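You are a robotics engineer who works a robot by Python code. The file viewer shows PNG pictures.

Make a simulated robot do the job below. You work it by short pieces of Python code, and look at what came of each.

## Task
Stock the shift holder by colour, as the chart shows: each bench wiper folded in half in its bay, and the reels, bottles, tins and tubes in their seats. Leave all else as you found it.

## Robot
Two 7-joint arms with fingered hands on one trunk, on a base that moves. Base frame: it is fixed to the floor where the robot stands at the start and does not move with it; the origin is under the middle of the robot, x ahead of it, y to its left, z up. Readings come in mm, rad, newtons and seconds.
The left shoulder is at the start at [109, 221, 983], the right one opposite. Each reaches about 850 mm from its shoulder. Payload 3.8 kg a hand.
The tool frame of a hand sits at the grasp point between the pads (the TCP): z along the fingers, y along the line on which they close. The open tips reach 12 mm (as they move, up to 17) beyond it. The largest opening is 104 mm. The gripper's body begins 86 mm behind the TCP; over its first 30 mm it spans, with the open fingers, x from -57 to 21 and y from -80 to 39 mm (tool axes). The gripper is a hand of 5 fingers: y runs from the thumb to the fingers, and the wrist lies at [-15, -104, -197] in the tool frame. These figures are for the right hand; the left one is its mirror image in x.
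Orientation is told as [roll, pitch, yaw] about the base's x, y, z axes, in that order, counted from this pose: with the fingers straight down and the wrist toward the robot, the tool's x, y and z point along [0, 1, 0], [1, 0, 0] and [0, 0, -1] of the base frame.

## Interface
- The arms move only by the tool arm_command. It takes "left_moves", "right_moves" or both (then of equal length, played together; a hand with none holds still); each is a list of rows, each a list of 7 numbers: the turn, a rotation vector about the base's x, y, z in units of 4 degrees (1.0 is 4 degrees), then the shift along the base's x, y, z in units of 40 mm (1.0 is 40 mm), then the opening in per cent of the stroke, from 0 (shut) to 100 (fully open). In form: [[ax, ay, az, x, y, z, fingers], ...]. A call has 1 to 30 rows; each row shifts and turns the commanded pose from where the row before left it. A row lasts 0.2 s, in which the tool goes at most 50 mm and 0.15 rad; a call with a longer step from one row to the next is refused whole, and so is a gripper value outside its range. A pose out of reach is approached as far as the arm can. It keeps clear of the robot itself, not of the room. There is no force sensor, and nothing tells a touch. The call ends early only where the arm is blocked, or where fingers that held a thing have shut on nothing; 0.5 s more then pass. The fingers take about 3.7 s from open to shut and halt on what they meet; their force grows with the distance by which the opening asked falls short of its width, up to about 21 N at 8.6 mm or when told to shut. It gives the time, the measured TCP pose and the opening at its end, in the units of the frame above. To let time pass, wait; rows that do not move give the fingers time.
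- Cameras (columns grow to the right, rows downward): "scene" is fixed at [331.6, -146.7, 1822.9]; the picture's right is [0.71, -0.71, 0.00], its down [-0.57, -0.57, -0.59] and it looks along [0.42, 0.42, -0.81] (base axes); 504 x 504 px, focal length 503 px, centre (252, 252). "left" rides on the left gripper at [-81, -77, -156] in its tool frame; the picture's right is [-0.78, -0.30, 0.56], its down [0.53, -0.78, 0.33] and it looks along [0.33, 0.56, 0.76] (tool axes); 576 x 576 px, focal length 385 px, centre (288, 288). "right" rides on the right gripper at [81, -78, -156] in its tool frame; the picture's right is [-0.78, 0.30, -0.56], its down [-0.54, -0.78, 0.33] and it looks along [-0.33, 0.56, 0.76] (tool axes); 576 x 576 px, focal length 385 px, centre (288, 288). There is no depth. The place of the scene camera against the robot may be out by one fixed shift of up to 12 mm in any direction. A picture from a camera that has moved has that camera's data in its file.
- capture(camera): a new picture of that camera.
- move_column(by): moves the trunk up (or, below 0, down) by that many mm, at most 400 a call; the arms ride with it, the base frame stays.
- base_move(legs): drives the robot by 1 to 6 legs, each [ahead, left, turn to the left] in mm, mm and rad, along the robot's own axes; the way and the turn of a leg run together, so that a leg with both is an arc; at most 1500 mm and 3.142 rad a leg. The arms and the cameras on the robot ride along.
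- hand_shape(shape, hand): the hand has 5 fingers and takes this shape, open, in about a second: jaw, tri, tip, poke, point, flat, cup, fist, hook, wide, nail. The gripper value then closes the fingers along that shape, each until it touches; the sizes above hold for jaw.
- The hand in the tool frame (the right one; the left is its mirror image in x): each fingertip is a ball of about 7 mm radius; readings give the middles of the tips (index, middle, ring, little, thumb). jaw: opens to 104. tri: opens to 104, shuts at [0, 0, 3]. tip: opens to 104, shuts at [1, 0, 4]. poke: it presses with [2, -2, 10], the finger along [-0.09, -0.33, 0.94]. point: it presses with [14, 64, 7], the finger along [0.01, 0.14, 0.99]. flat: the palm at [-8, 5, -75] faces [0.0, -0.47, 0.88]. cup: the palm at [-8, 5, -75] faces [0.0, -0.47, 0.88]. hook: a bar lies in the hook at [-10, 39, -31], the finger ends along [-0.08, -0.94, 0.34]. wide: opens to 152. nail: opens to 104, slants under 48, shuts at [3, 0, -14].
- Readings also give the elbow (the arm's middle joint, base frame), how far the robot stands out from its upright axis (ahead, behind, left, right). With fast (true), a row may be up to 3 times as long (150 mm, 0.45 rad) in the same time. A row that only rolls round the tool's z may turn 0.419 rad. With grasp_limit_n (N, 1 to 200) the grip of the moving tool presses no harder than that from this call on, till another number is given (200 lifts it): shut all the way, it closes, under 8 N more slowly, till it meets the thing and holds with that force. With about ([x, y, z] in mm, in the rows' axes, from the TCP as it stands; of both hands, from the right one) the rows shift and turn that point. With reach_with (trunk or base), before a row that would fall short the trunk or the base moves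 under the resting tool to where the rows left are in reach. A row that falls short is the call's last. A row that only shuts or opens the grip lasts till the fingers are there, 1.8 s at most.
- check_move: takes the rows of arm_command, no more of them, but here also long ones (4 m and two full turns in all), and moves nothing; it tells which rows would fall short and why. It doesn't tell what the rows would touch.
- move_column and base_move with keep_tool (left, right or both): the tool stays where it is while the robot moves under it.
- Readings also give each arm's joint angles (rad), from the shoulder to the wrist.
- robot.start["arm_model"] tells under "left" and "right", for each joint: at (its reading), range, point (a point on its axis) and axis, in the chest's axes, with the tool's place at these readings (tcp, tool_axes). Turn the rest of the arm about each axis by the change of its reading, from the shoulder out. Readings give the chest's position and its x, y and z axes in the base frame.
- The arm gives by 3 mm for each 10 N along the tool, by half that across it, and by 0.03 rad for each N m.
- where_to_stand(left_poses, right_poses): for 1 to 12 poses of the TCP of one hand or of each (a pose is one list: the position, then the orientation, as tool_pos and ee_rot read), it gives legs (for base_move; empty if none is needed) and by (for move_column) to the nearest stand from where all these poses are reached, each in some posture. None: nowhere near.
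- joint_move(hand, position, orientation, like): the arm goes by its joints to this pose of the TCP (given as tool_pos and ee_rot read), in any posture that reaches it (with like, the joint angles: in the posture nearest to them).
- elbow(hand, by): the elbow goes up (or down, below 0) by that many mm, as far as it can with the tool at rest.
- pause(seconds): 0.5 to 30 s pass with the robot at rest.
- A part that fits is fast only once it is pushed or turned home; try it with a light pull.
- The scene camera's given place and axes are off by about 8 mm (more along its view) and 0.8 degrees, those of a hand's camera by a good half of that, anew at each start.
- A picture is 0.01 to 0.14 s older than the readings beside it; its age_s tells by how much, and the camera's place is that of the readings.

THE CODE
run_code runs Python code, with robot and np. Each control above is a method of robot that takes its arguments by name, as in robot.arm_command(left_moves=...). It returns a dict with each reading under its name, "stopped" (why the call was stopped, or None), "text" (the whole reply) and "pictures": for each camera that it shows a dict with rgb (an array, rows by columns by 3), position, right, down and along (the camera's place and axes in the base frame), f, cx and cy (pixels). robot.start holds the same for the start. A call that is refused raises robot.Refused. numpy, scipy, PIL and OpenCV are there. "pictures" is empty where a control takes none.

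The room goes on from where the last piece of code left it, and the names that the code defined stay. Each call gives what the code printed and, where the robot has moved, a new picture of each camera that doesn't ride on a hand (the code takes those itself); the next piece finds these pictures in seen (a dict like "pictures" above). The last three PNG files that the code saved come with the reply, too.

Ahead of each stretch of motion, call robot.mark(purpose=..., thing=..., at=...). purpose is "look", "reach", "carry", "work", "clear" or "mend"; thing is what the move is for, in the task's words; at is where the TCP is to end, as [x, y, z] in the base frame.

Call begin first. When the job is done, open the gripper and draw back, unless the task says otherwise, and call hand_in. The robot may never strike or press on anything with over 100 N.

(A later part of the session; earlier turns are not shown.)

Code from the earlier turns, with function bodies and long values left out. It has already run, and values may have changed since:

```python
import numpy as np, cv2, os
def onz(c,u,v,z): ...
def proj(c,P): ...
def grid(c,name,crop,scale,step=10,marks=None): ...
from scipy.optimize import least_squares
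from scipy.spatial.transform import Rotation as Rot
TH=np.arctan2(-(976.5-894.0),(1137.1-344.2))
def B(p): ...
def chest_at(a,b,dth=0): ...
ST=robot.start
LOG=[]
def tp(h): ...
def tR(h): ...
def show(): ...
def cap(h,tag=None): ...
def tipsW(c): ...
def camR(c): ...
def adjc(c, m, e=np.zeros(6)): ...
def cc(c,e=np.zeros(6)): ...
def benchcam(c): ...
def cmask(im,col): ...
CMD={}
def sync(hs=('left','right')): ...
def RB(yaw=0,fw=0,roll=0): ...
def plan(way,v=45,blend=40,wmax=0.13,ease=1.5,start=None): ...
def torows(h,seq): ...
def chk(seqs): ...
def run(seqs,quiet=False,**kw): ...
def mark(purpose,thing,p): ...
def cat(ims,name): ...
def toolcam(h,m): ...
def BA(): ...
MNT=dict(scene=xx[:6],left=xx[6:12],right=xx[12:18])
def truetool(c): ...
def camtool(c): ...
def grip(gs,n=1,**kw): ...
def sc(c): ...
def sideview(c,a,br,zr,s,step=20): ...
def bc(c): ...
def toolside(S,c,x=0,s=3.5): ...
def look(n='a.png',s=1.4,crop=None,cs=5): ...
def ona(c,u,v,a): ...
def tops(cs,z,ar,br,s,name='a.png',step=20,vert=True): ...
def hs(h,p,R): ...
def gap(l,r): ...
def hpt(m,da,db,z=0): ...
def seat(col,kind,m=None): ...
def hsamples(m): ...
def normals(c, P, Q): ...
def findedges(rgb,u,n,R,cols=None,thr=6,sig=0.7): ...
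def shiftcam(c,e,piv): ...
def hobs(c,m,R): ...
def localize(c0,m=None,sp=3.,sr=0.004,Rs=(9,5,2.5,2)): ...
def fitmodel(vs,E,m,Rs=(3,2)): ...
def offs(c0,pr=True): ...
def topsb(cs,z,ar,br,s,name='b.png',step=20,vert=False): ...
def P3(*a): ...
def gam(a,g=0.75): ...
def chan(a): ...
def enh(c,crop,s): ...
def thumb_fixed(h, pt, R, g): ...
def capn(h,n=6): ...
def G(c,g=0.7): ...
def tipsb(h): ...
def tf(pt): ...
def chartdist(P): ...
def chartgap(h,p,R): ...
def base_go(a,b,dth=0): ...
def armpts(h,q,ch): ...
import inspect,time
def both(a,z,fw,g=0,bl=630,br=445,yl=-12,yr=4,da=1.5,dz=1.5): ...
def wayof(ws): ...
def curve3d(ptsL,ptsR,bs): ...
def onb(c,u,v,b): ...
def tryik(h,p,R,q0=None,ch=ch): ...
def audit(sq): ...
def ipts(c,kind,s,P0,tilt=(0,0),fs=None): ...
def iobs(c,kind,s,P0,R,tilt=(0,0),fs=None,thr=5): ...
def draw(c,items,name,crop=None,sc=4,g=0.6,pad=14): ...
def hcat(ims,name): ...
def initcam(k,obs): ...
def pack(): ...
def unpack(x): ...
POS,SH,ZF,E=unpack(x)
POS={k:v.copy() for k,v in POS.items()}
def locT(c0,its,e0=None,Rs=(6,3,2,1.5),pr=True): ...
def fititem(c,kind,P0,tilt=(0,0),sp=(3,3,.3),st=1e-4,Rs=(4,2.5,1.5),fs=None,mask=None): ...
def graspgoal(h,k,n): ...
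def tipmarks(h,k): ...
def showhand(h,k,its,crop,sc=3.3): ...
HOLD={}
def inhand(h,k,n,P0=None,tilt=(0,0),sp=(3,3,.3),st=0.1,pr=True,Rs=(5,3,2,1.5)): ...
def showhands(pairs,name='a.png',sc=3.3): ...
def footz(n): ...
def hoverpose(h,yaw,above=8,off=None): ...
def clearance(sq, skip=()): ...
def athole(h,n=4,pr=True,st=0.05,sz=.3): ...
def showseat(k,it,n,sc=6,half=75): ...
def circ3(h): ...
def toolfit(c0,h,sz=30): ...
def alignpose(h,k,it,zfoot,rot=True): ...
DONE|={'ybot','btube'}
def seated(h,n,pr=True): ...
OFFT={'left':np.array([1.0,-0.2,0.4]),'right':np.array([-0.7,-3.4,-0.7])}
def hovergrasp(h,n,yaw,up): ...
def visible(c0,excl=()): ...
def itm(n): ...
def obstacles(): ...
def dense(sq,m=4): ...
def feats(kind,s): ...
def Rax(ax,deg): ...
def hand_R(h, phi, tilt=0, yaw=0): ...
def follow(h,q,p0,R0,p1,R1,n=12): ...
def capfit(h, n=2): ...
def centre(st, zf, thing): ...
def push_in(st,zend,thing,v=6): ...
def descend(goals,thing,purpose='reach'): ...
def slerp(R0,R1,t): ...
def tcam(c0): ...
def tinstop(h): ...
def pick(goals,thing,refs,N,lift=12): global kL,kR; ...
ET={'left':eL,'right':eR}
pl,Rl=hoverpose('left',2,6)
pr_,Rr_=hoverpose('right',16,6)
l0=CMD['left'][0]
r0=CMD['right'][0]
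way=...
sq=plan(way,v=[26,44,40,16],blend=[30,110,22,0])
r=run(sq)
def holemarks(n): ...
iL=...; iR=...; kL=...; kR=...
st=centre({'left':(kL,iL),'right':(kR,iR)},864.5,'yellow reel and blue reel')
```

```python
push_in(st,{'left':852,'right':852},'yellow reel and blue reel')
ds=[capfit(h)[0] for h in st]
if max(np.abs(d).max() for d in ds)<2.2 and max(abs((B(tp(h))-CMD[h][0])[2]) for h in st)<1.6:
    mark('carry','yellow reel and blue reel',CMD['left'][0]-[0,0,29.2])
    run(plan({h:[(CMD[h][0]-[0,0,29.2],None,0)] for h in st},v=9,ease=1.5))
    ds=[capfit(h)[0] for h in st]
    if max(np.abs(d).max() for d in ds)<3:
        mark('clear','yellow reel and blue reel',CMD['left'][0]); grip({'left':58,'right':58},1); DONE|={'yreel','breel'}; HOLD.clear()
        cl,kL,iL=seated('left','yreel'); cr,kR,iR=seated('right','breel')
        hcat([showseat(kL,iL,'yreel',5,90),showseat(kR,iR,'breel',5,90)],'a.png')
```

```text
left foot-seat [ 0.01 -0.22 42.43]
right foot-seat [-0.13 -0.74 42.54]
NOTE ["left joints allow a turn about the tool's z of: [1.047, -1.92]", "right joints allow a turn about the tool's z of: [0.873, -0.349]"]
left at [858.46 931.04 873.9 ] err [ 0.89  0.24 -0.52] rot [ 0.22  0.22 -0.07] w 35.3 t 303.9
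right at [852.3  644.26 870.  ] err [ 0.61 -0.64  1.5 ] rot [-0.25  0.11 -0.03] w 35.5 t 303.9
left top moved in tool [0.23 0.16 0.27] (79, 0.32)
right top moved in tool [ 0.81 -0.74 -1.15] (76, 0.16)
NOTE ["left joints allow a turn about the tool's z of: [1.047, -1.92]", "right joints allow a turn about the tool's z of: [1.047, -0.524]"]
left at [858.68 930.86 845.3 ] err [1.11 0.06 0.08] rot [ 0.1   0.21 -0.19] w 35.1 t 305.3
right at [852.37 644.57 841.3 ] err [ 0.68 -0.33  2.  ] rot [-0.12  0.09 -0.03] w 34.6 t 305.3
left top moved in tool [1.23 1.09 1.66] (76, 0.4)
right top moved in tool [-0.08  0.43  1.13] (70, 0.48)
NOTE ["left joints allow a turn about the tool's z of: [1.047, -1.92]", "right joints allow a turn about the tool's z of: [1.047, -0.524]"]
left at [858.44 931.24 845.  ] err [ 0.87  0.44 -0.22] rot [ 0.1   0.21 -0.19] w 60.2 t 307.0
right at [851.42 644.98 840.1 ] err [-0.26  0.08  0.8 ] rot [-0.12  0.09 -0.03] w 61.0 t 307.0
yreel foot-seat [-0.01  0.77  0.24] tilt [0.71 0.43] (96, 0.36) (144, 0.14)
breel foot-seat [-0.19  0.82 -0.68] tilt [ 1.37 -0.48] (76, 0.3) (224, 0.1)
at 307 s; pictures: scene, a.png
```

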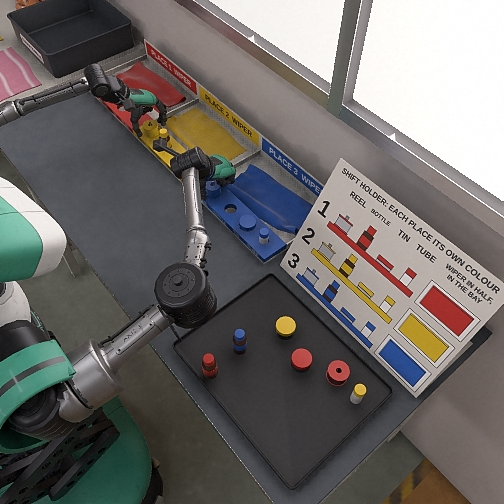

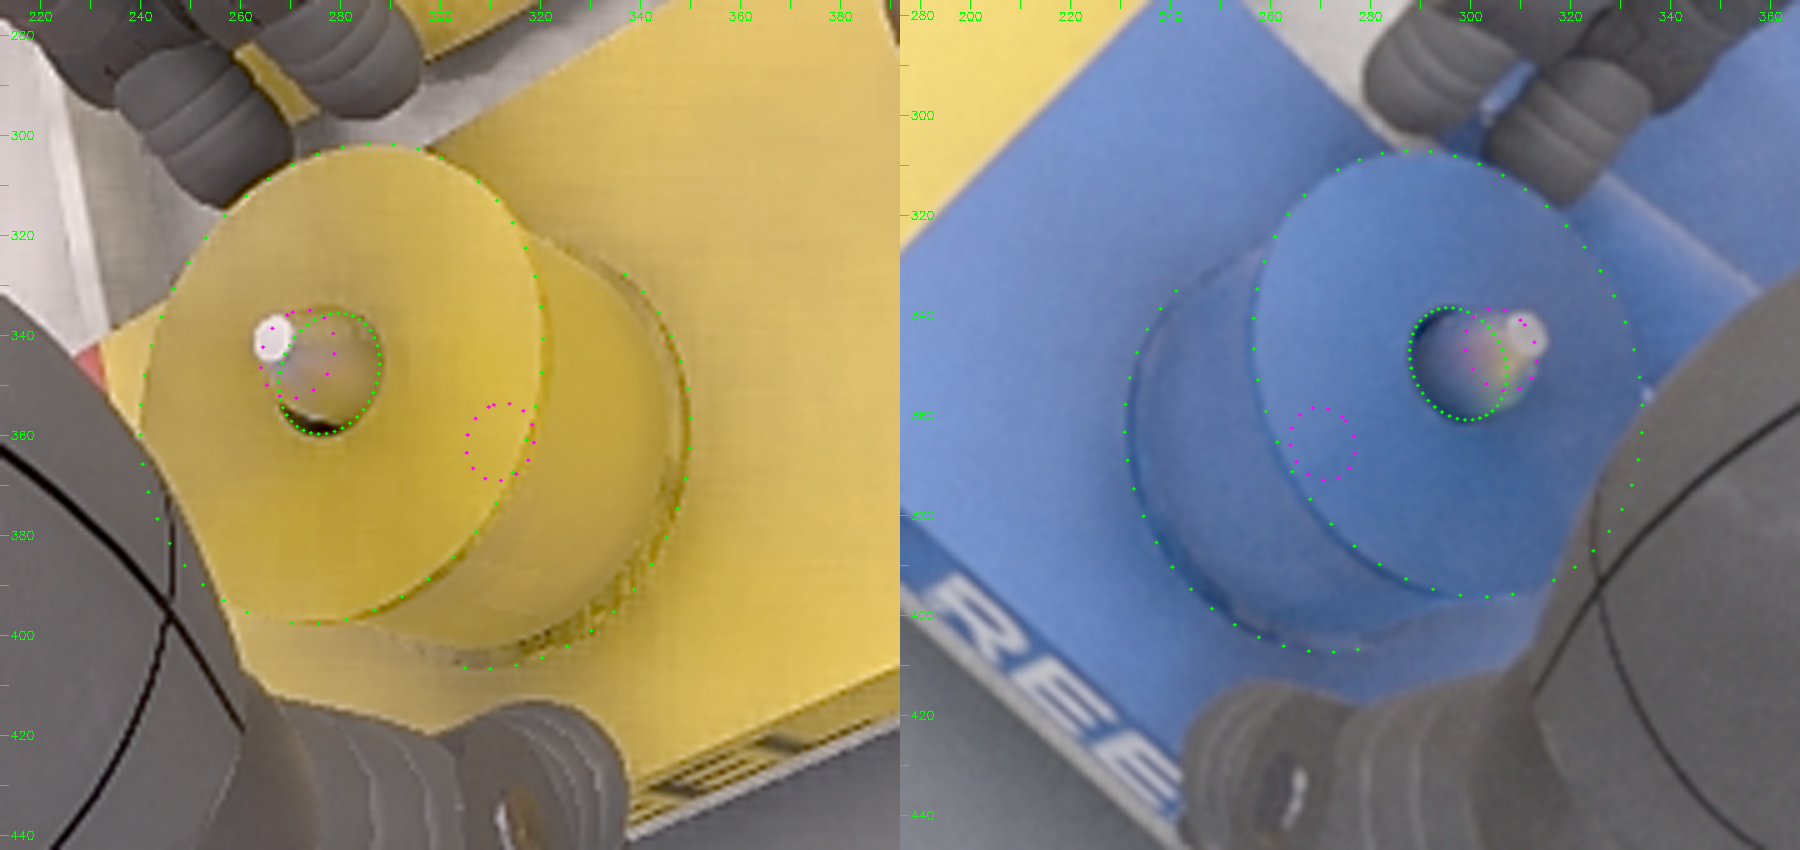

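```python
OFFT['left']=np.array([0.8,-0.3,0.8])
hl,Rl=hovergrasp('left','rbot',-50,68); hr,Rr_=hovergrasp('right','ytube',-22,50)
l0=CMD['left'][0]; r0=CMD['right'][0]
way={'left':[(l0+[0,0,72],None,56),((700,620,945),RB(-24),48),(hl+[0,8,32],Rl,48),(hl,Rl,48)],
     'right':[(r0+[0,0,66],None,56),((765,330,925),RB(-3),40),(hr+[0,8,32],Rr_,40),(hr,Rr_,40)]}
sq=plan(way,v=[25,47,44,18],blend=[24,100,20,0]); audit(sq); clearance(dense(sq),skip=('yreel','breel','ypin','bpin'))
print([np.round(s[0]-l0,0).tolist() for s in sq['left'][:5]])
for yl,yr in ((28,22),(20,15)):
    t={'left':[(seat('r','bot')+[4,-4,z],RB(yl),0) for z in (90,50,28)],'right':[(seat('y','tube')+[-1,4,z],RB(yr),0) for z in (85,45,19)]}
    r=robot.check_move(**{h+'_moves':torows(h,s) for h,s in t.items()}); print(r['text'].split('\n')[0])
```

```text
min hand gap 128.6 4 min chart gap 95.0 8
22 rows: ['every row is in reach']
clearance {'left': (22.2, 'rbot', 87), 'right': (26.4, 'ytube', 87)}
[[0.0, 0.0, 8.0], [0.0, 0.0, 31.0], [-0.0, -1.0, 56.0], [-14.0, -28.0, 74.0], [-35.0, -69.0, 78.0]]
every row is in reach
right hand would fall short: row 1 (row 1: joint 2 at its end (1 is at the shoulder); short by 4.0 mm and 0.0 rad; another posture of the arm reaches the last pose; with reach_with the robot looks for a place from which the rows are in reach)
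at 307 s; pictures: scene
```

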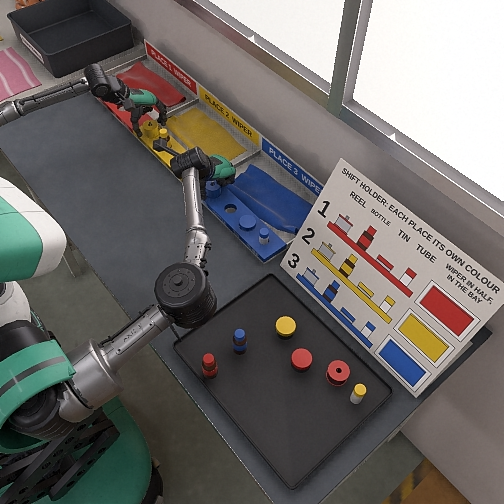

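```python
mark('reach','red bottle and yellow tube',hl)
r=run(sq); time.sleep(0.3); show()
L=capn('left',3);R_=capn('right',3); print(visible(L),visible(R_))
kL,pL,RL,ET['left']=locT(L,['rbot','bbot','rtin','rreel'],[2,-3.6,2.3,-.0077,.005,0]); kR,pR,RR,ET['right']=locT(R_,['ytube','rreel'],[-1.8,-1.2,-2.4,0,.003,.001])
dL=graspgoal('left',kL,'rbot'); dR=graspgoal('right',kR,'ytube')
showhands([('left',kL,[itm('rbot')]),('right',kR,[itm('ytube'),itm('rreel')])])
cat([grid(G(L,0.7),'b.png',(0,0,576,576),1.2,20),grid(G(R_,0.7),'b.png',(0,0,576,576),1.2,20)],'b.png')
```

```text
NOTE ["left joints allow a turn about the tool's z of: [1.396, -0.524]", "right joints allow a turn about the tool's z of: [2.094, -0.175]"]
left at [551.51 253.64 912.1 ] err [ 1.16 -0.37 -0.75] rot [-0.16  0.01  0.02] w 49.6 t 312.5
right at [746.1   27.16 893.2 ] err [0.14 1.33 0.55] rot [-0.15 -0.06 -0.08] w 41.6 t 312.5
t 312.5 base [163.26 546.13] 0.15
left [551.51 253.64 912.1 ] [ -0.11  -0.11 -49.98] w 49.6 q [ 2.45 -0.21 -1.57  1.51  1.56 -1.09  0.99] el [ 514.  672. 1119.]
right [746.1   27.16 893.2 ] [ -0.11  -0.11 -22.08] w 41.6 q [ 2.33  1.47 -1.69  1.62 -1.85  1.29 -2.6 ] el [ 328.   32. 1000.]
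['rreel', 'ytin', 'rtin', 'ytube', 'bbot', 'rbot'] ['rreel', 'ytube']
left e [ 1.75 -4.51  2.69] [-0.5   0.34 -0.03] n 395 med 0.18 true [552.51 252.47 913.12] true-told [ 1.   -1.17  1.02]
right e [-1.99 -2.15 -2.17] [-0.11  0.2   0.06] n 212 med 0.12 true [744.91  22.33 892.29] true-told [-1.18 -4.83 -0.91]
rbot [551.34 253.44 803.93] (143, 0.23) move [ -1.34   1.23 -67.49]
ytube [745.42  22.05 803.99] (106, 0.19) move [  0.22  -0.15 -50.61]
at 313 s; pictures: scene, a.png, b.png
```

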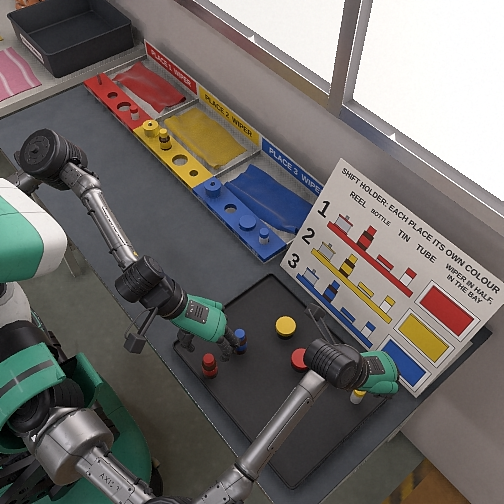

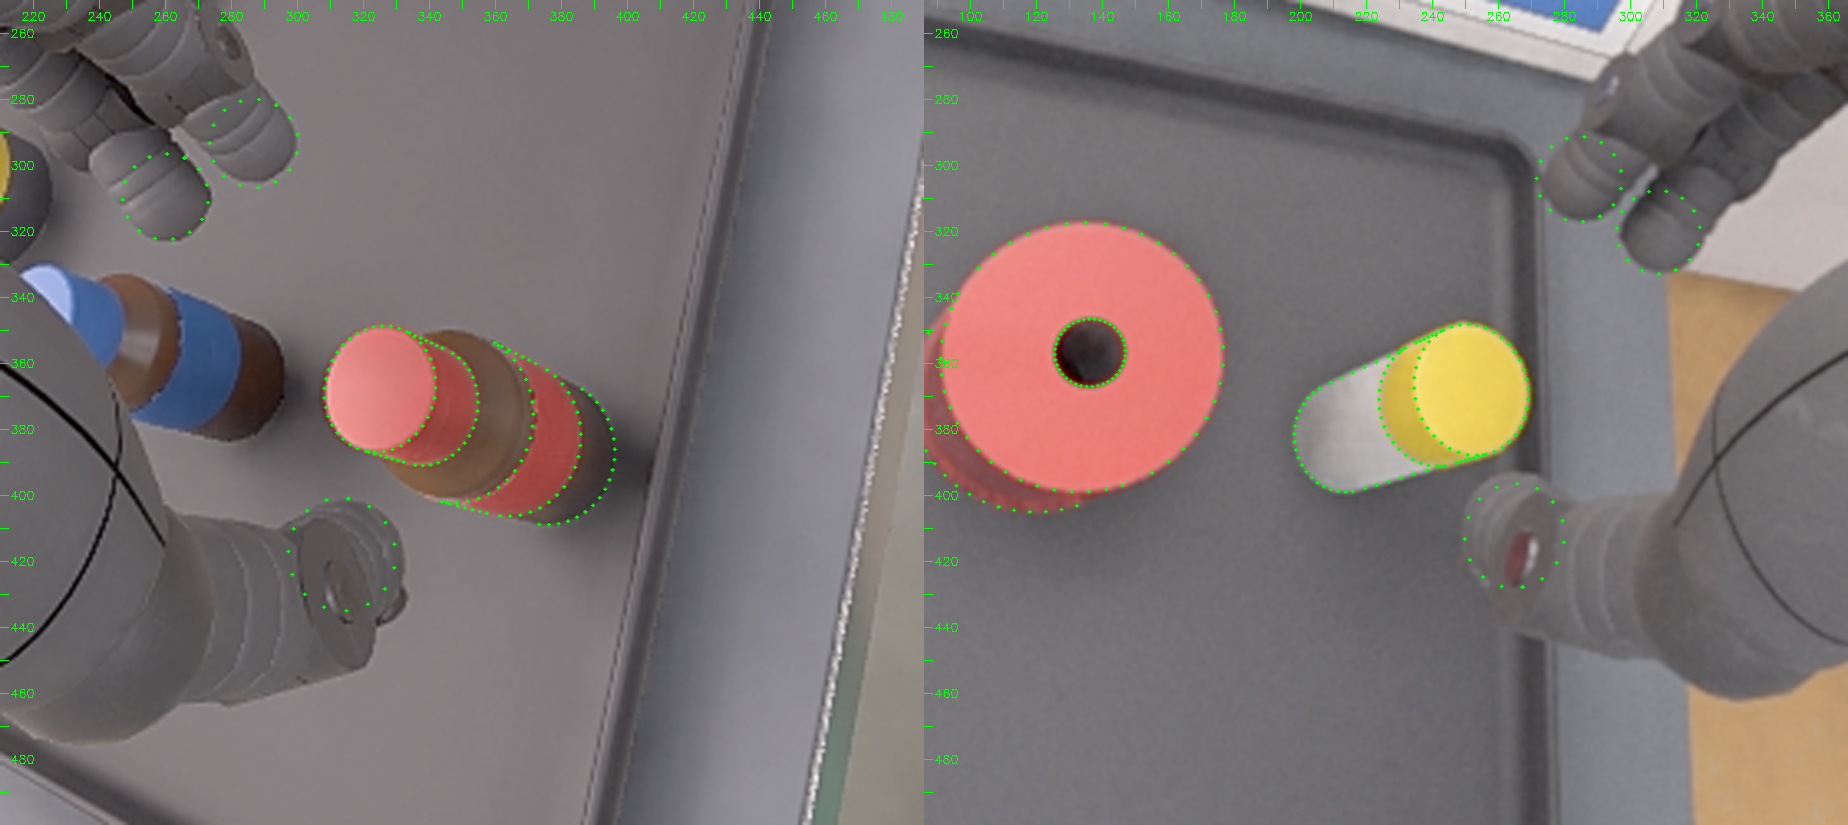

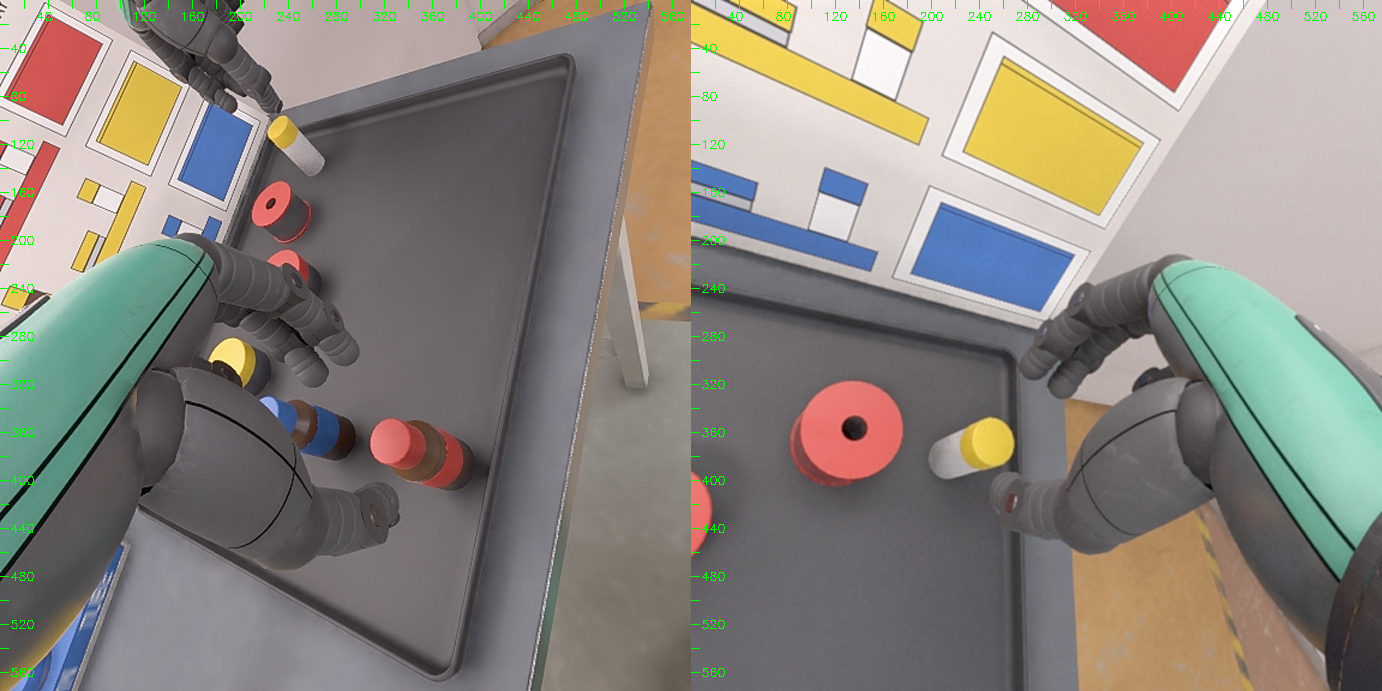

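```python
pick({'left':('rbot',dL),'right':('ytube',dR)},'red bottle and yellow tube',{'left':['rreel','rtin'],'right':['rreel']},9)
```

```text
min hand gap 143.1 0 min chart gap 85.3 5
6 rows: ['every row is in reach']
clearance {'left': (25.4, 'bbot', 5), 'right': (23.9, 'rreel', 5)}
NOTE ["left joints allow a turn about the tool's z of: [1.571, -0.524]", "right joints allow a turn about the tool's z of: [2.269, -0.175]"]
left at [549.55 255.14 845.  ] err [ 0.53 -0.1  -0.36] rot [-0.12  0.05 -0.04] w 40.1 t 314.2
right at [746.07  26.45 842.8 ] err [-0.1   0.78  0.76] rot [-0.15 -0.06 -0.08] w 29.8 t 314.2
left e [ 2.17 -4.41  2.18] [-0.66  0.5   0.08] n 280 med 0.17 true [550.63 254.4  845.6 ] true-told [ 1.08 -0.74  0.6 ]
rbot [551.36 253.47 803.93] (123, 0.23) move [ 0.58 -0.65  0.03]
right e [-2.22 -1.57 -1.69] [-0.09  0.23  0.12] n 212 med 0.15 true [744.88  22.1  842.1 ] true-told [-1.19 -4.36 -0.7 ]
ytube [745.42  22.03 803.97] (106, 0.19) move [ 0.26  0.06 -0.43]
NOTE ["left joints allow a turn about the tool's z of: [1.571, -0.524]", "right joints allow a turn about the tool's z of: [2.269, -0.175]"]
NOTE ["left joints allow a turn about the tool's z of: [1.571, -0.524]", "right joints allow a turn about the tool's z of: [2.269, -0.175]"]
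rbot foot [552.97 252.68 800.18] tilt deg [-0.19 -0.23] (110, 0.26) in tool [-0.08 -0.91 42.34] [-0.01  0.01 -1.  ] at tips [-0.62 -0.56  4.35]
w 25.3 (array([ 0.1 , -0.46]), 20.45) [4.  4.8 2.7]
ytube foot [745.45  20.74 803.99] tilt deg [1.85 1.  ] (98, 0.21) in tool [-0.91  0.85 38.35] [ 0.03  0.03 -1.  ] at tips [-0.04  1.75  4.37]
w 13.7 (array([0.52, 1.31]), 15.32) [4.1 4.4 2.8]
NOTE ["left joints allow a turn about the tool's z of: [1.571, -0.524]", "right joints allow a turn about the tool's z of: [2.269, -0.175]"]
rbot foot [553.39 253.8  812.22] tilt deg [-1.07 -1.33] (125, 0.24) in tool [ 0.61 -1.36 42.32] [-0.04  0.02 -1.  ] at tips [-0.83 -0.77  4.35]
slip [ 0.69 -0.45 -0.02] w 23.8
ytube foot [745.11  21.15 816.45] tilt deg [1.79 1.03] (99, 0.17) in tool [-0.91  0.75 38.28] [ 0.03  0.03 -1.  ] at tips [-0.06  1.69  4.31]
slip [ 0.   -0.1  -0.06] w 13.7
at 318 s; pictures: scene, a.png
```

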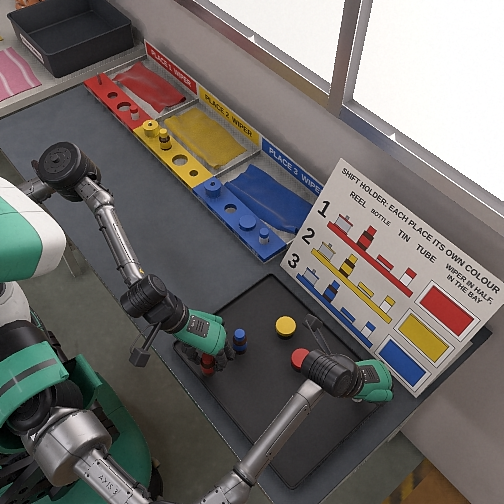

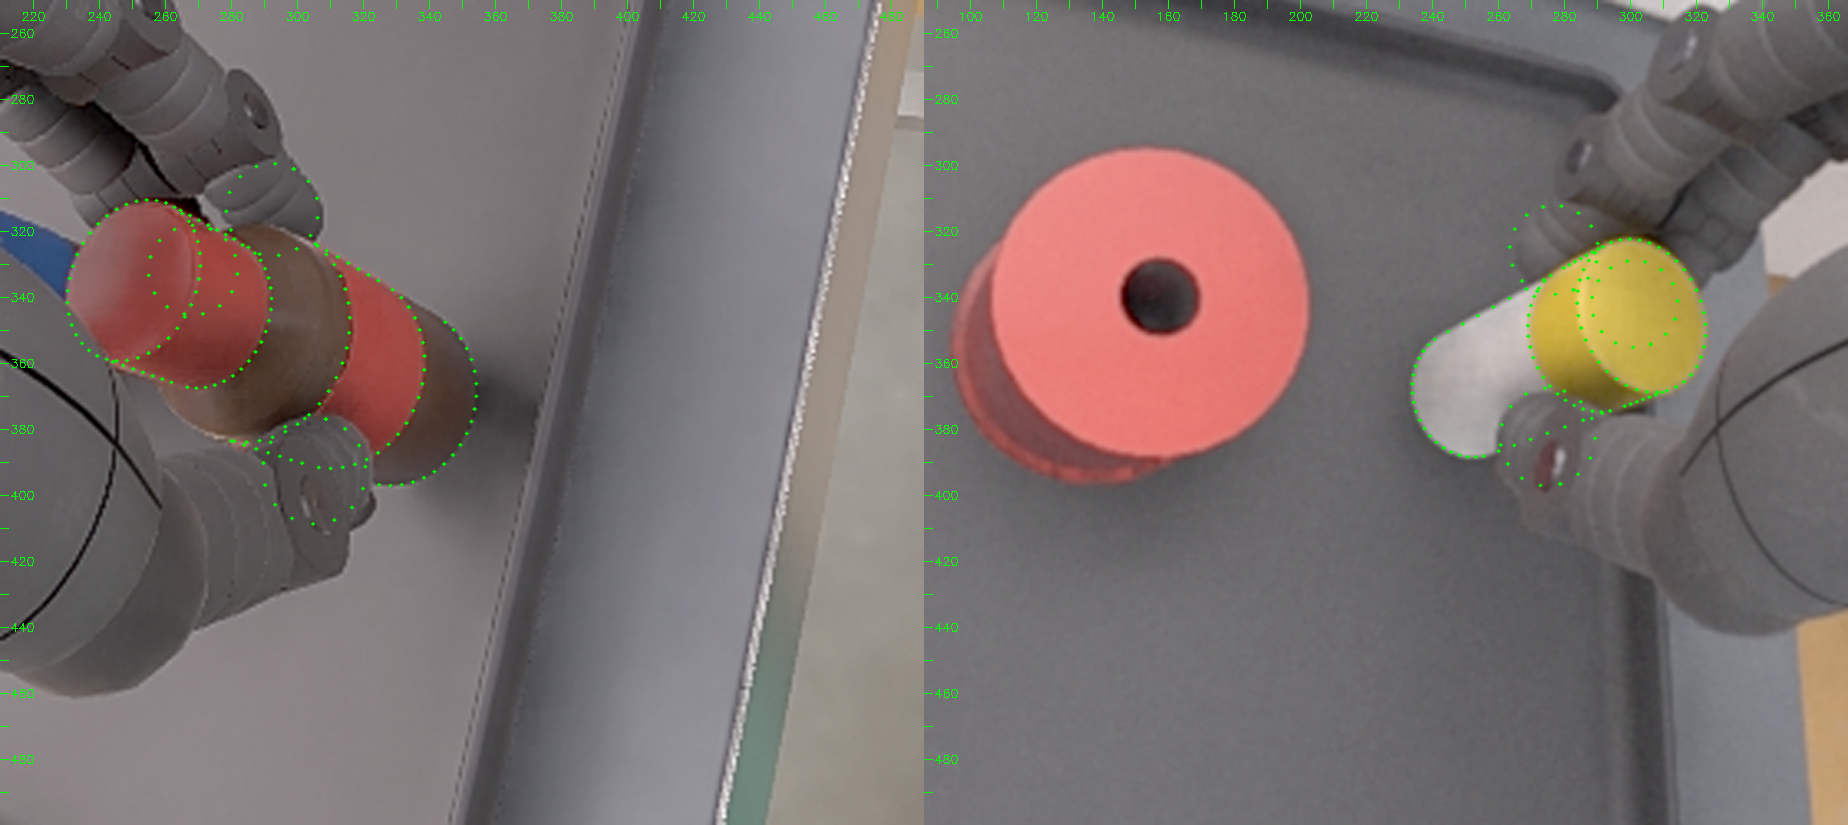

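```python
def setdepth(h,z):
    c=np.array(toolcam(h,MNT[h])['position']); P=HOLD[h]['P']; HOLD[h]['P']=c+(P-c)*(z-c[2])/(P[2]-c[2])
setdepth('left',41.8)
OFF={'left':np.array([-4.5,4.5,-3.5]),'right':np.array([1.7,-4.3,1.5])}
pl,Rl=hoverpose('left',28,8); pr_,Rr_=hoverpose('right',26,7); print(pl,pr_)
l0=CMD['left'][0]; r0=CMD['right'][0]
way={'left':[(l0+[-4,20,62],None,0),((670,820,930),RB(-6),0),(pl+[-12,-10,40],Rl,0),(pl,Rl,0)],
     'right':[(r0+[-3,8,76],None,0),((735,450,940),RB(6),0),(pr_+[-14,-8,52],Rr_,0),(pr_,Rr_,0)]}
sq=plan(way,v=[26,47,42,17],blend=[30,130,24,0]); audit(sq); clearance(dense(sq))
t={h:[sq[h][i] for i in range(2,len(sq[h]),3)]+[sq[h][-1],(sq[h][-1][0]+[4,4,-25],sq[h][-1][1],0)] for h in sq}
print(robot.check_move(**{h+'_moves':torows(h,s) for h,s in t.items()})['text'].split('\n')[0])
```

```text
[ 859.76 1152.28  875.6 ] [850.51 731.86 866.06]
min hand gap 151.0 0 min chart gap 95.6 0
28 rows: ['every row is in reach']
clearance {'left': (31.5, 'bbot', 0), 'right': (22.8, 'rreel', 8)}
every row is in reach
at 318 s; pictures: scene
```

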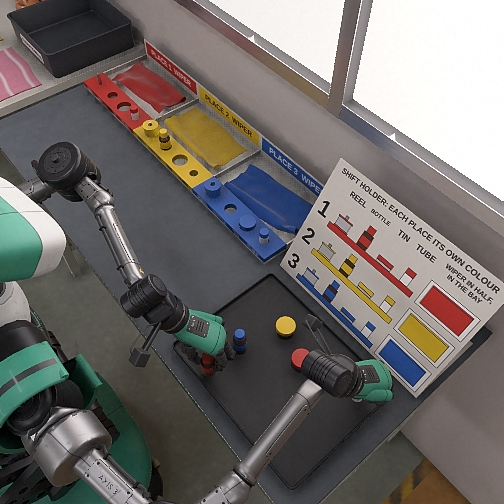

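```python
mark('carry','red bottle and yellow tube',pl)
r=run(sq); time.sleep(0.3)
if not r.get('stopped'):
    cl,kL,iL=athole('left',sz=.4); cr,kR,iR=athole('right'); toolfit(cl,'left'); toolfit(cr,'right'); print(circ3('left'),circ3('right'))
    hcat([showseat(kL,iL,'rbot'),showseat(kR,iR,'ytube')],'a.png')
    cat([grid(cl,'b.png',(0,0,576,576),1.4,20),grid(cr,'b.png',(0,0,576,576),1.4,20)],'b.png')
```

```text
STOPPED stopped in row 12 (left hand): the held thing left the tool; the commanded pose is now the measured one
NOTE ["left joints allow a turn about the tool's z of: [3.665, -2.618]", "right joints allow a turn about the tool's z of: [2.269, -0.524]", 'stopped in row 12 (left hand): the held thing left the tool; the commanded pose is now the measured one']
left at [628.84 638.1  926.6 ] err [-230.92 -514.17   51.  ] rot [  1.99   1.05 -48.64] w 0.0 t 320.9
right at [737.09 312.76 937.9 ] err [-113.42 -419.1    71.84] rot [ -1.73   1.28 -29.34] w 13.5 t 320.9
at 321 s; pictures: scene
```

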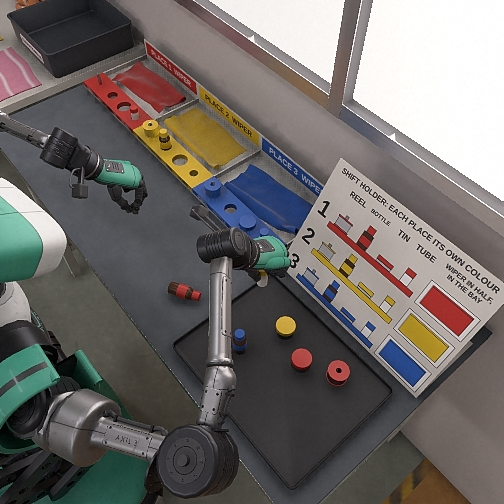

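```python
sync(); HOLD.pop('left'); show()
S=capn('scene',4); time.sleep(1.0); S2=capn('scene',4); L=capn('left',3); R_=capn('right',3)
cat([grid(G(S,.7),'c.png',(150,255,240,335),9),grid(G(S2,.7),'c.png',(150,255,240,335),9)],'c.png')
cat([grid(G(L,0.7),'b.png',(0,0,576,576),1.5,20),grid(G(R_,0.7),'b.png',(0,0,576,576),1.5,20)],'b.png')
toolfit(R_,'right')
for l in LOG[-6:]: print(l['time'],l['left_width'],np.array(l['left_fingertips'])[[0,1,4]].tolist(),l['right_width'])
```

```text
t 320.9 base [163.26 546.13] 0.15
left [628.84 638.1  926.6 ] [ -0.17   0.   -20.65] w 0.0 q [ 2.4   1.02 -1.55  2.3   1.51 -1.34  0.98] el [ 430.  995. 1063.]
right [737.09 312.76 937.9 ] [ 0.    0.   -3.34] w 13.5 q [ 2.42  1.1  -1.67  1.97 -1.75  1.41 -2.2 ] el [ 412.   73. 1054.]
right foot [ 1.23  0.09 38.88] u [  1.42   1.99 -57.25] tips [2.11 1.31 3.7 ] (97, 0.15)
312.5 49.6 [[-8.6, 31.1, 4.4], [9.5, 32.2, 4.3], [-0.6, -32.8, 2.1]] 41.6
314.2 40.1 [[-8.7, 27.3, 4.3], [9.5, 26.5, 4.7], [0.0, -27.1, 2.9]] 29.8
315.9 26.2 [[-9.4, 18.0, 3.5], [8.8, 17.8, 3.2], [-0.5, -20.9, 2.7]] 14.1
316.6 25.3 [[-9.3, 17.7, 4.0], [9.1, 17.9, 4.8], [-0.5, -20.9, 2.7]] 13.7
317.8 23.8 [[-8.0, 18.3, 3.4], [9.1, 17.9, 4.8], [-0.5, -20.9, 2.7]] 13.7
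320.9 0.0 [[-9.3, 2.5, 4.2], [9.2, 2.3, 3.7], [0.1, -7.4, 3.2]] 13.5
at 321 s; pictures: c.png, b.png
```

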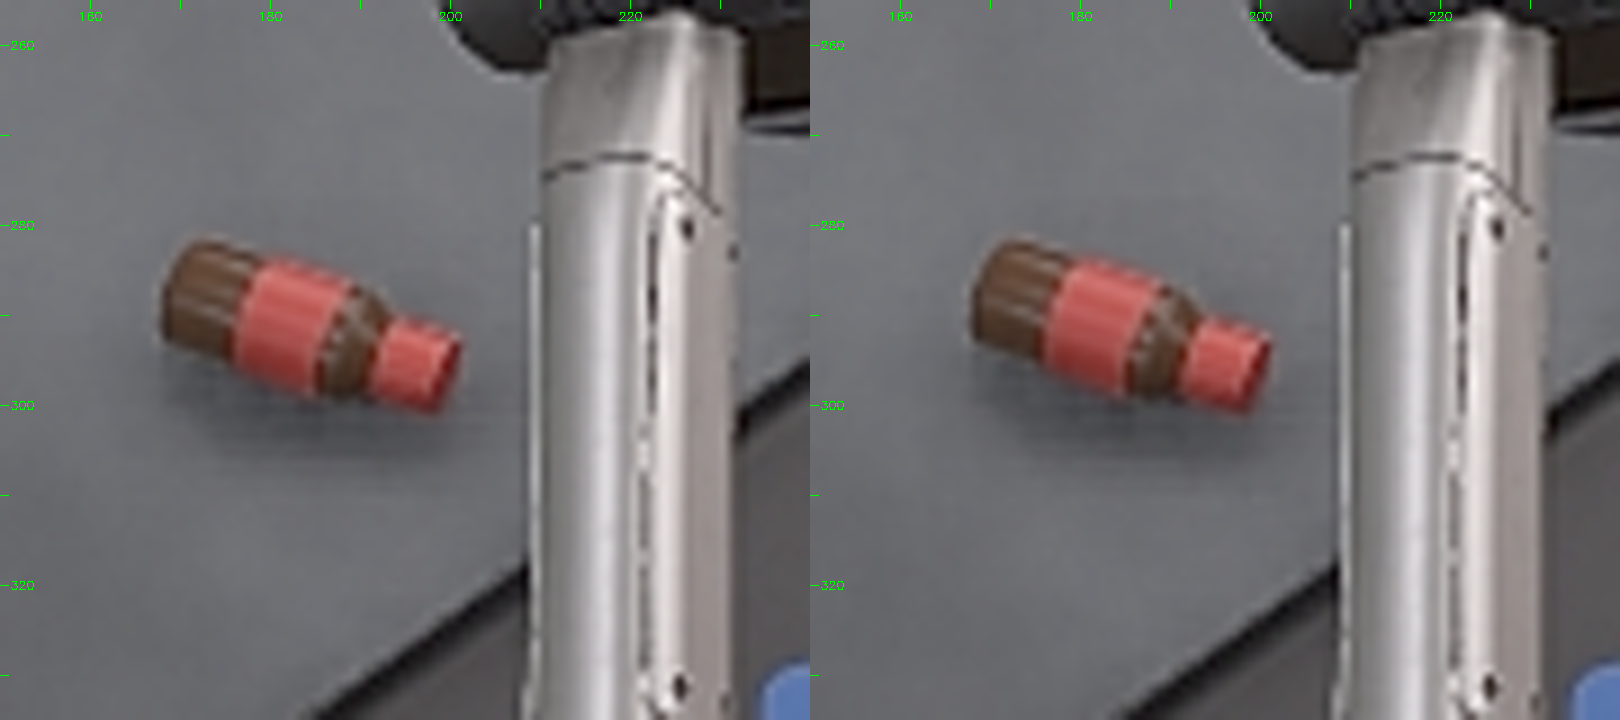

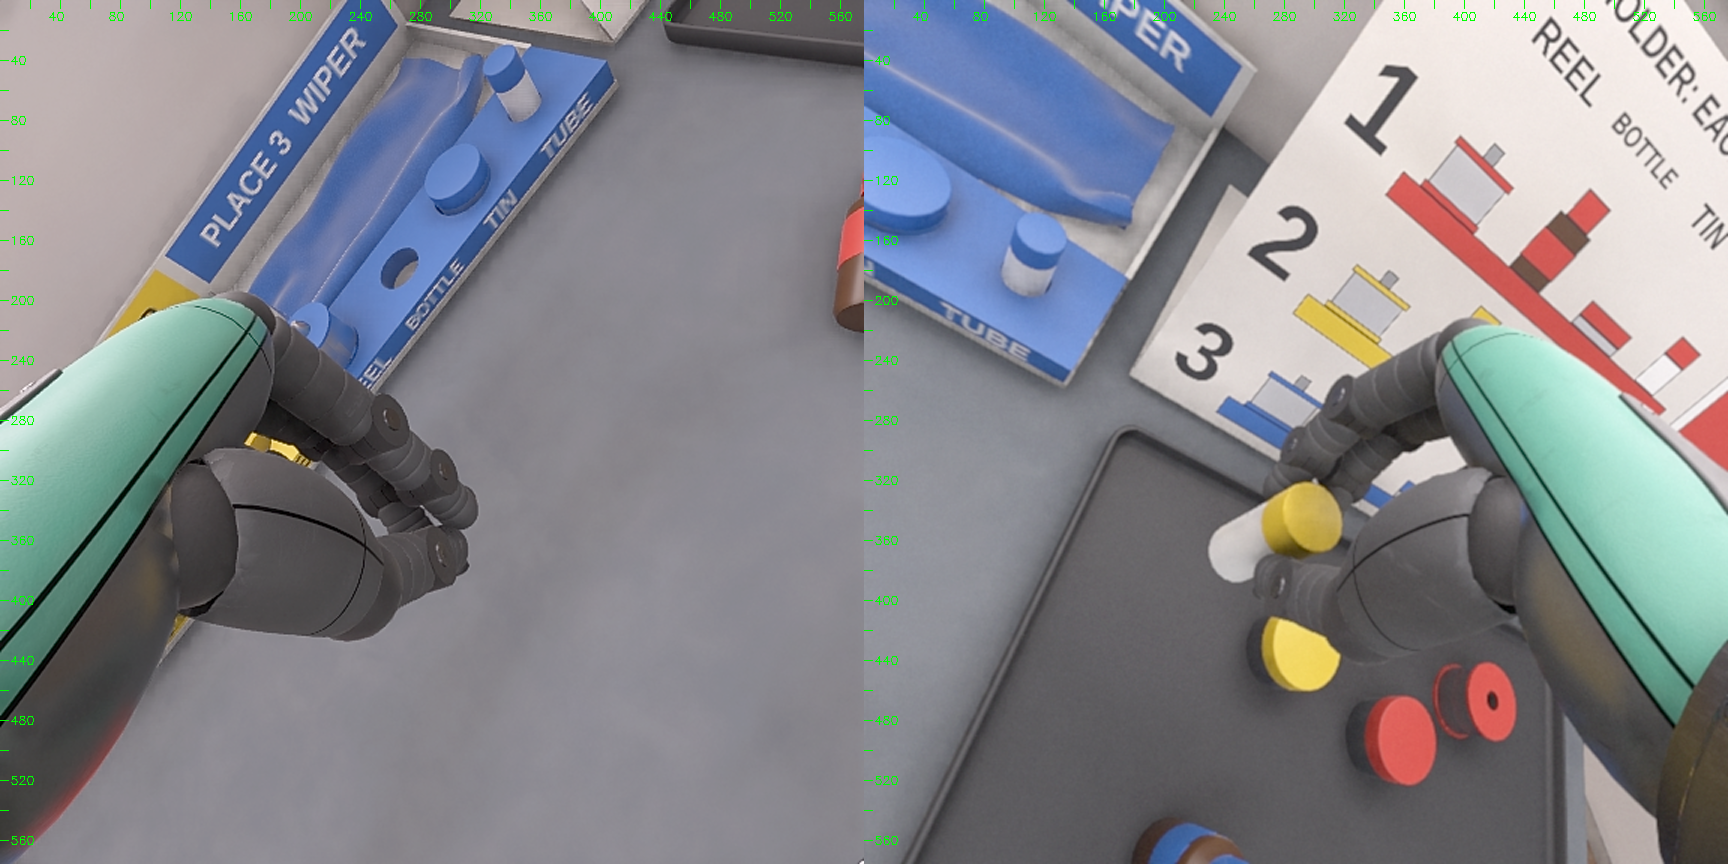

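```python
def reframe(c,R,o=np.zeros(3)):
    d=dict(c); d['position']=R.T@(np.array(c['position'])-o)
    for k in('right','down','along'): d[k]=R.T@np.array(c[k])
    return d
def frame_of(u):
    u=u/np.linalg.norm(u); e1=np.cross([0.1,0.2,1] if abs(u[2])<.9 else [0,1,0],u); e1/=np.linalg.norm(e1); return np.c_[e1,np.cross(u,e1),u]
def ipts_any(c,kind,P0,u,fs=None):
    F=frame_of(u); P,T,tag=ipts(reframe(c,F,P0),kind,SH[kind],np.zeros(3),(0,0),fs); return P0+P@F.T,T@F.T,tag
def fit_any(cs,kind,pose,x0,sg,Rs=(3,2,1.5),fs=None,thr=5):
    # pose(x)->(foot,axis); cs: list of cameras
    x=np.array(x0,float); x0=x.copy(); sg=np.array(sg,float)
    for Rr in Rs:
        ob=[]
        for c in cs:
            P,T,tag=ipts_any(c,kind,*pose(x),fs); u=proj(c,P); t=proj(c,P+T*.1)-u; t/=np.linalg.norm(t,axis=1)[:,None]; n=np.c_[-t[:,1],t[:,0]]
            e,good=findedges(c['rgb'],u,n,Rr,None,thr); ob.append((np.where(good)[0],e,n))
        f=lambda x:np.concatenate([((proj(c,ipts_any(c,kind,*pose(x),fs)[0][i])-e[i])*n[i]).sum(1)/.5 for c,(i,e,n) in zip(cs,ob)]+[3*(x-x0)/sg])
        s=least_squares(f,x,loss='cauchy',f_scale=max(1,Rr/3),x_scale=np.minimum(sg,1)); x=s.x
    return x,(len(s.fun)-len(x),round(float(np.median(abs(s.fun[:-len(x)]))*.5),2))
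cS=bc(S2); f0=onz(cS,170.5,287.3,817); c0_=onz(cS,199,295.8,817); print(f0,c0_,np.linalg.norm(c0_-f0))
lying=lambda x:(np.array([x[0],x[1],817.2]),np.array([np.cos(x[2]),np.sin(x[2]),0]))
xb,q=fit_any([cS],'bot',lying,[f0[0],f0[1],np.arctan2(*(c0_-f0)[1::-1])],[5,5,.1],Rs=(1.5,1.5),fs=[0,1,2,3,5,6]); print(xb,np.degrees(xb[2]),q)
grid(G(cS,.7),'a.png',(155,270,215,315),16,5,proj(cS,ipts_any(cS,'bot',*lying(xb))[0]))
fb,ub=lying(xb); az=np.degrees(xb[2])
def pickR(tau): return RB(az+90,0,tau)
q0=np.array(ST['left_joint angles'])
for bb in (546,450,350,250):
    ch=chest_at(163.25,bb)
    for tau in (0,15,25,35):
        R=pickR(tau); p=fb+ub*35-R@[0,0,3.7]
        q=q0; mg=9; em=0; p0,R0=np.array([629,638+bb-546,927.]),CMD['left'][1]; rv=Rot.from_matrix(R@R0.T).as_rotvec()
        for t in np.linspace(0,1,9)[1:]:
            q,e,el,m=tryik('left',p0+(p-p0)*t,Rot.from_rotvec(rv*t).as_matrix()@R0,q,ch); mg=min(mg,m); em=max(em,e)
        print(bb,tau,'wrist',(p+R@[15,-104,-197]).round(),q,em,el,mg)
ch=chest_at(163.25,546.2)
```

```text
[601.68 471.83 817.  ] [638.89 412.18 817.  ] 70.30091329762199
[601.99 471.87  -1.05] -60.31355011723912 (118, 0.24)
546 0 wrist [ 522.  403. 1018.] [ 2.29 -0.04 -1.73  1.76  1.41 -1.76  2.26] 0 [ 545.  725. 1083.] 0.21
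546 15 wrist [ 548.  357. 1015.] [ 2.3  -0.2  -1.77  1.5   1.54 -1.88  2.03] 0 [ 535.  680. 1081.] 0.13
546 25 wrist [ 564.  328. 1005.] [ 2.29 -0.32 -1.82  1.31  1.59 -1.97  1.87] 0 [ 525.  648. 1073.] 0.04
546 35 wrist [580. 301. 990.] [ 2.33 -0.38 -1.91  1.23  1.68 -1.99  1.73] 16.6 [ 516.  632. 1077.] 0.02
450 0 wrist [ 522.  403. 1018.] [ 2.3   0.28 -1.75  2.07  1.36 -1.76  2.25] 0 [ 543.  725. 1083.] 0.2
450 15 wrist [ 548.  357. 1015.] [ 2.32  0.12 -1.79  1.86  1.5  -1.87  2.07] 0 [ 545.  678. 1090.] 0.14
450 25 wrist [ 564.  328. 1005.] [ 2.32  0.01 -1.83  1.72  1.57 -1.95  1.95] 0 [ 545.  646. 1089.] 0.06
450 35 wrist [580. 301. 990.] [ 2.36 -0.11 -1.92  1.57  1.66 -1.99  1.82] 0 [ 537.  610. 1094.] 0.02
350 0 wrist [ 522.  403. 1018.] [ 2.3   0.66 -1.77  2.32  1.26 -1.75  2.13] 0 [ 505.  728. 1068.] 0.14
350 15 wrist [ 548.  357. 1015.] [ 2.33  0.47 -1.82  2.14  1.4  -1.87  2.01] 0 [ 526.  679. 1084.] 0.14
350 25 wrist [ 564.  328. 1005.] [ 2.34  0.35 -1.86  2.02  1.48 -1.95  1.92] 0 [ 536.  645. 1089.] 0.06
350 35 wrist [580. 301. 990.] [ 2.37  0.22 -1.94  1.9   1.56 -1.99  1.83] 0 [ 540.  609. 1098.] 0.02
250 0 wrist [ 522.  403. 1018.] [ 2.29  1.09 -1.79  2.48  1.14 -1.7   1.86] 0 [ 424.  717. 1034.] 0.04
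250 15 wrist [ 548.  357. 1015.] [ 2.33  0.86 -1.85  2.34  1.25 -1.86  1.81] 0 [ 470.  674. 1059.] 0.13
250 25 wrist [ 564.  328. 1005.] [ 2.34  0.72 -1.9   2.24  1.31 -1.95  1.77] 0 [ 494.  643. 1071.] 0.06
250 35 wrist [580. 301. 990.] [ 2.39  0.57 -1.99  2.14  1.39 -1.99  1.73] 0 [ 510.  607. 1089.] 0.02
at 321 s; pictures: a.png
```

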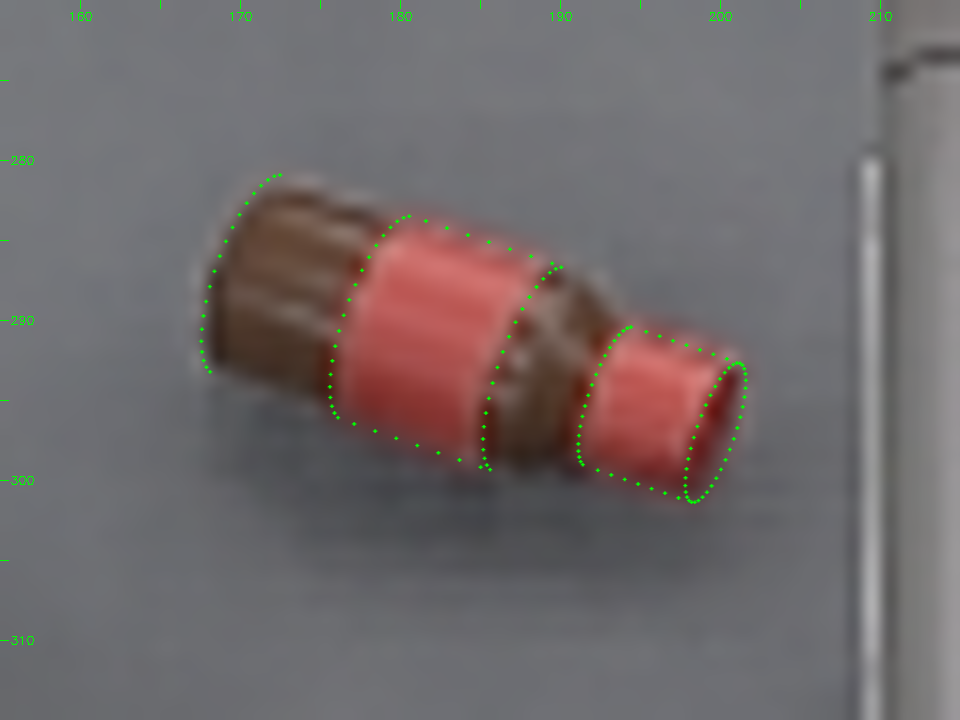

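```python
POS['rbot']=(fb+ub*36)[:2]
c0=capn('right',3); k=bc(c0); p,R=truetool(k); u=R@HOLD['right']['u']; inhand('right',k,'ytube',p+R@HOLD['right']['P'],u[:2]/u[2])
pr_,Rr_=hoverpose('right',26,7); l0=CMD['left'][0]
way={'left':[((632,770,935),RB(-8),30),((640,900,940),RB(5),48),((640,905,940),RB(5),48)],
     'right':[((742,470,940),RB(6),0),(pr_+[-14,-8,52],Rr_,0),(pr_,Rr_,0)]}
sq=plan(way,v=[36,36,16],blend=[90,24,0],ease=2.5); audit(sq); clearance(dense(sq),skip=('rbot',))
def armgap(sq):
    N=len(next(iter(sq.values()))); Q={h:np.array(ST[h+'_joint angles']) for h in CMD}; best=(1e9,0); x,y,t=ST['robot x, y, heading']; b=B([x,y,0]); ch=chest_at(b[0],b[1],t-TH)
    for i in range(N):
        S_={}
        for h in CMD:
            p,R,_=sq[h][i] if h in sq else CMD[h]; Q[h]=tryik(h,p,R,Q[h],ch)[0]; A=armpts(h,Q[h],ch); a,r=hs(h,p,R); w=a[3]
            line=np.array([A[3]+(w-A[3])*t for t in np.linspace(0,1,8)]); S_[h]=(np.vstack([a,line,[A[1]+(A[3]-A[1])*t for t in (.4,.7)]]),np.r_[r,60,[36]*7,50,50])
        D=np.linalg.norm(S_['left'][0][:,None]-S_['right'][0][None],axis=2)-S_['left'][1][:,None]-S_['right'][1][None]
        if D.min()<best[0]: best=(round(float(D.min())),i,np.unravel_index(D.argmin(),D.shape))
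    print('arm gap',best)
armgap(sq)
```

```text
ytube foot [738.25 311.5  901.07] tilt deg [1.64 1.52] (98, 0.16) in tool [ 1.42 -0.13 38.3 ] [ 0.03  0.03 -1.  ] at tips [2.34 0.99 4.33]
min hand gap 130.2 11 min chart gap 138.9 2
18 rows: ['every row is in reach']
clearance {'left': (137.1, 'yreel', 71), 'right': (26.4, 'bpin', 45)}
arm gap (130, 11, (np.int64(0), np.int64(0)))
at 321 s; pictures: scene
```

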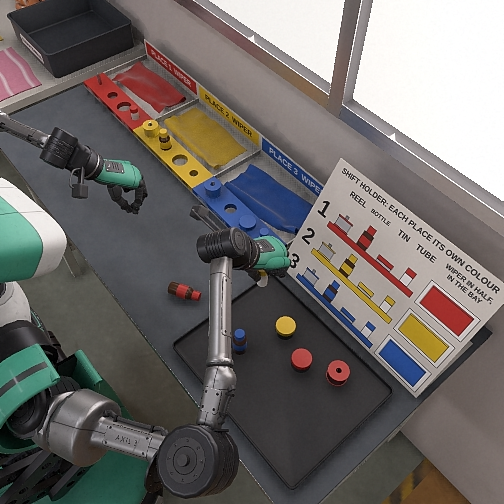

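```python
way={'left':[((630,745,935),RB(-8),30),((632,845,938),RB(8),48),((632,848,938),RB(8),48)],
     'right':[((742,470,940),RB(6),0),(pr_+[-14,-8,52],Rr_,0),(pr_,Rr_,0)]}
sq=plan(way,v=[36,36,16],blend=[90,24,0],ease=2.5); audit(sq); armgap(sq)
mark('carry','yellow tube',pr_)
r=run(sq,grasp_limit_n=14); time.sleep(0.3)
if not r.get('stopped'):
    cr,kR,iR=athole('right'); toolfit(cr,'right'); print(circ3('right'))
    hcat([showseat(kR,iR,'ytube'),grid(cr,'a.png',(0,0,576,576),1.45,20)],'a.png')
```

```text
min hand gap 95.7 15 min chart gap 138.9 2
18 rows: ['every row is in reach']
arm gap (96, 15, (np.int64(6), np.int64(0)))
NOTE ["left joints allow a turn about the tool's z of: [3.142, -1.571]", "right joints allow a turn about the tool's z of: [0.349, -0.175]"]
left at [632.19 847.48 938.1 ] err [ 0.19 -0.52  0.1 ] rot [-0.24  0.08  0.06] w 48.8 t 325.0
right at [852.03 730.   866.1 ] err [-0.14  0.    0.07] rot [ 0.16  0.21 -0.32] w 12.7 t 325.0
ytube foot [854.23 727.23 829.73] tilt deg [-0.16  2.06] (99, 0.22) in tool [ 0.65 -0.15 38.31] [ 0.06  0.05 -1.  ] at tips [2.54 1.43 4.4 ]
right loc (220, 0.12) true-told [ 1.81 -4.6   1.9 ] slip [-0.78 -0.02  0.01] | foot-seat [ 0.42 -1.17  7.43]
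right foot [ 0.4   0.09 38.98] u [  3.08   2.8  -57.15] tips [2.3  1.82 3.7 ] (99, 0.18)
(array([2.1 , 1.12]), 15.04)
at 325 s; pictures: scene, a.png
```

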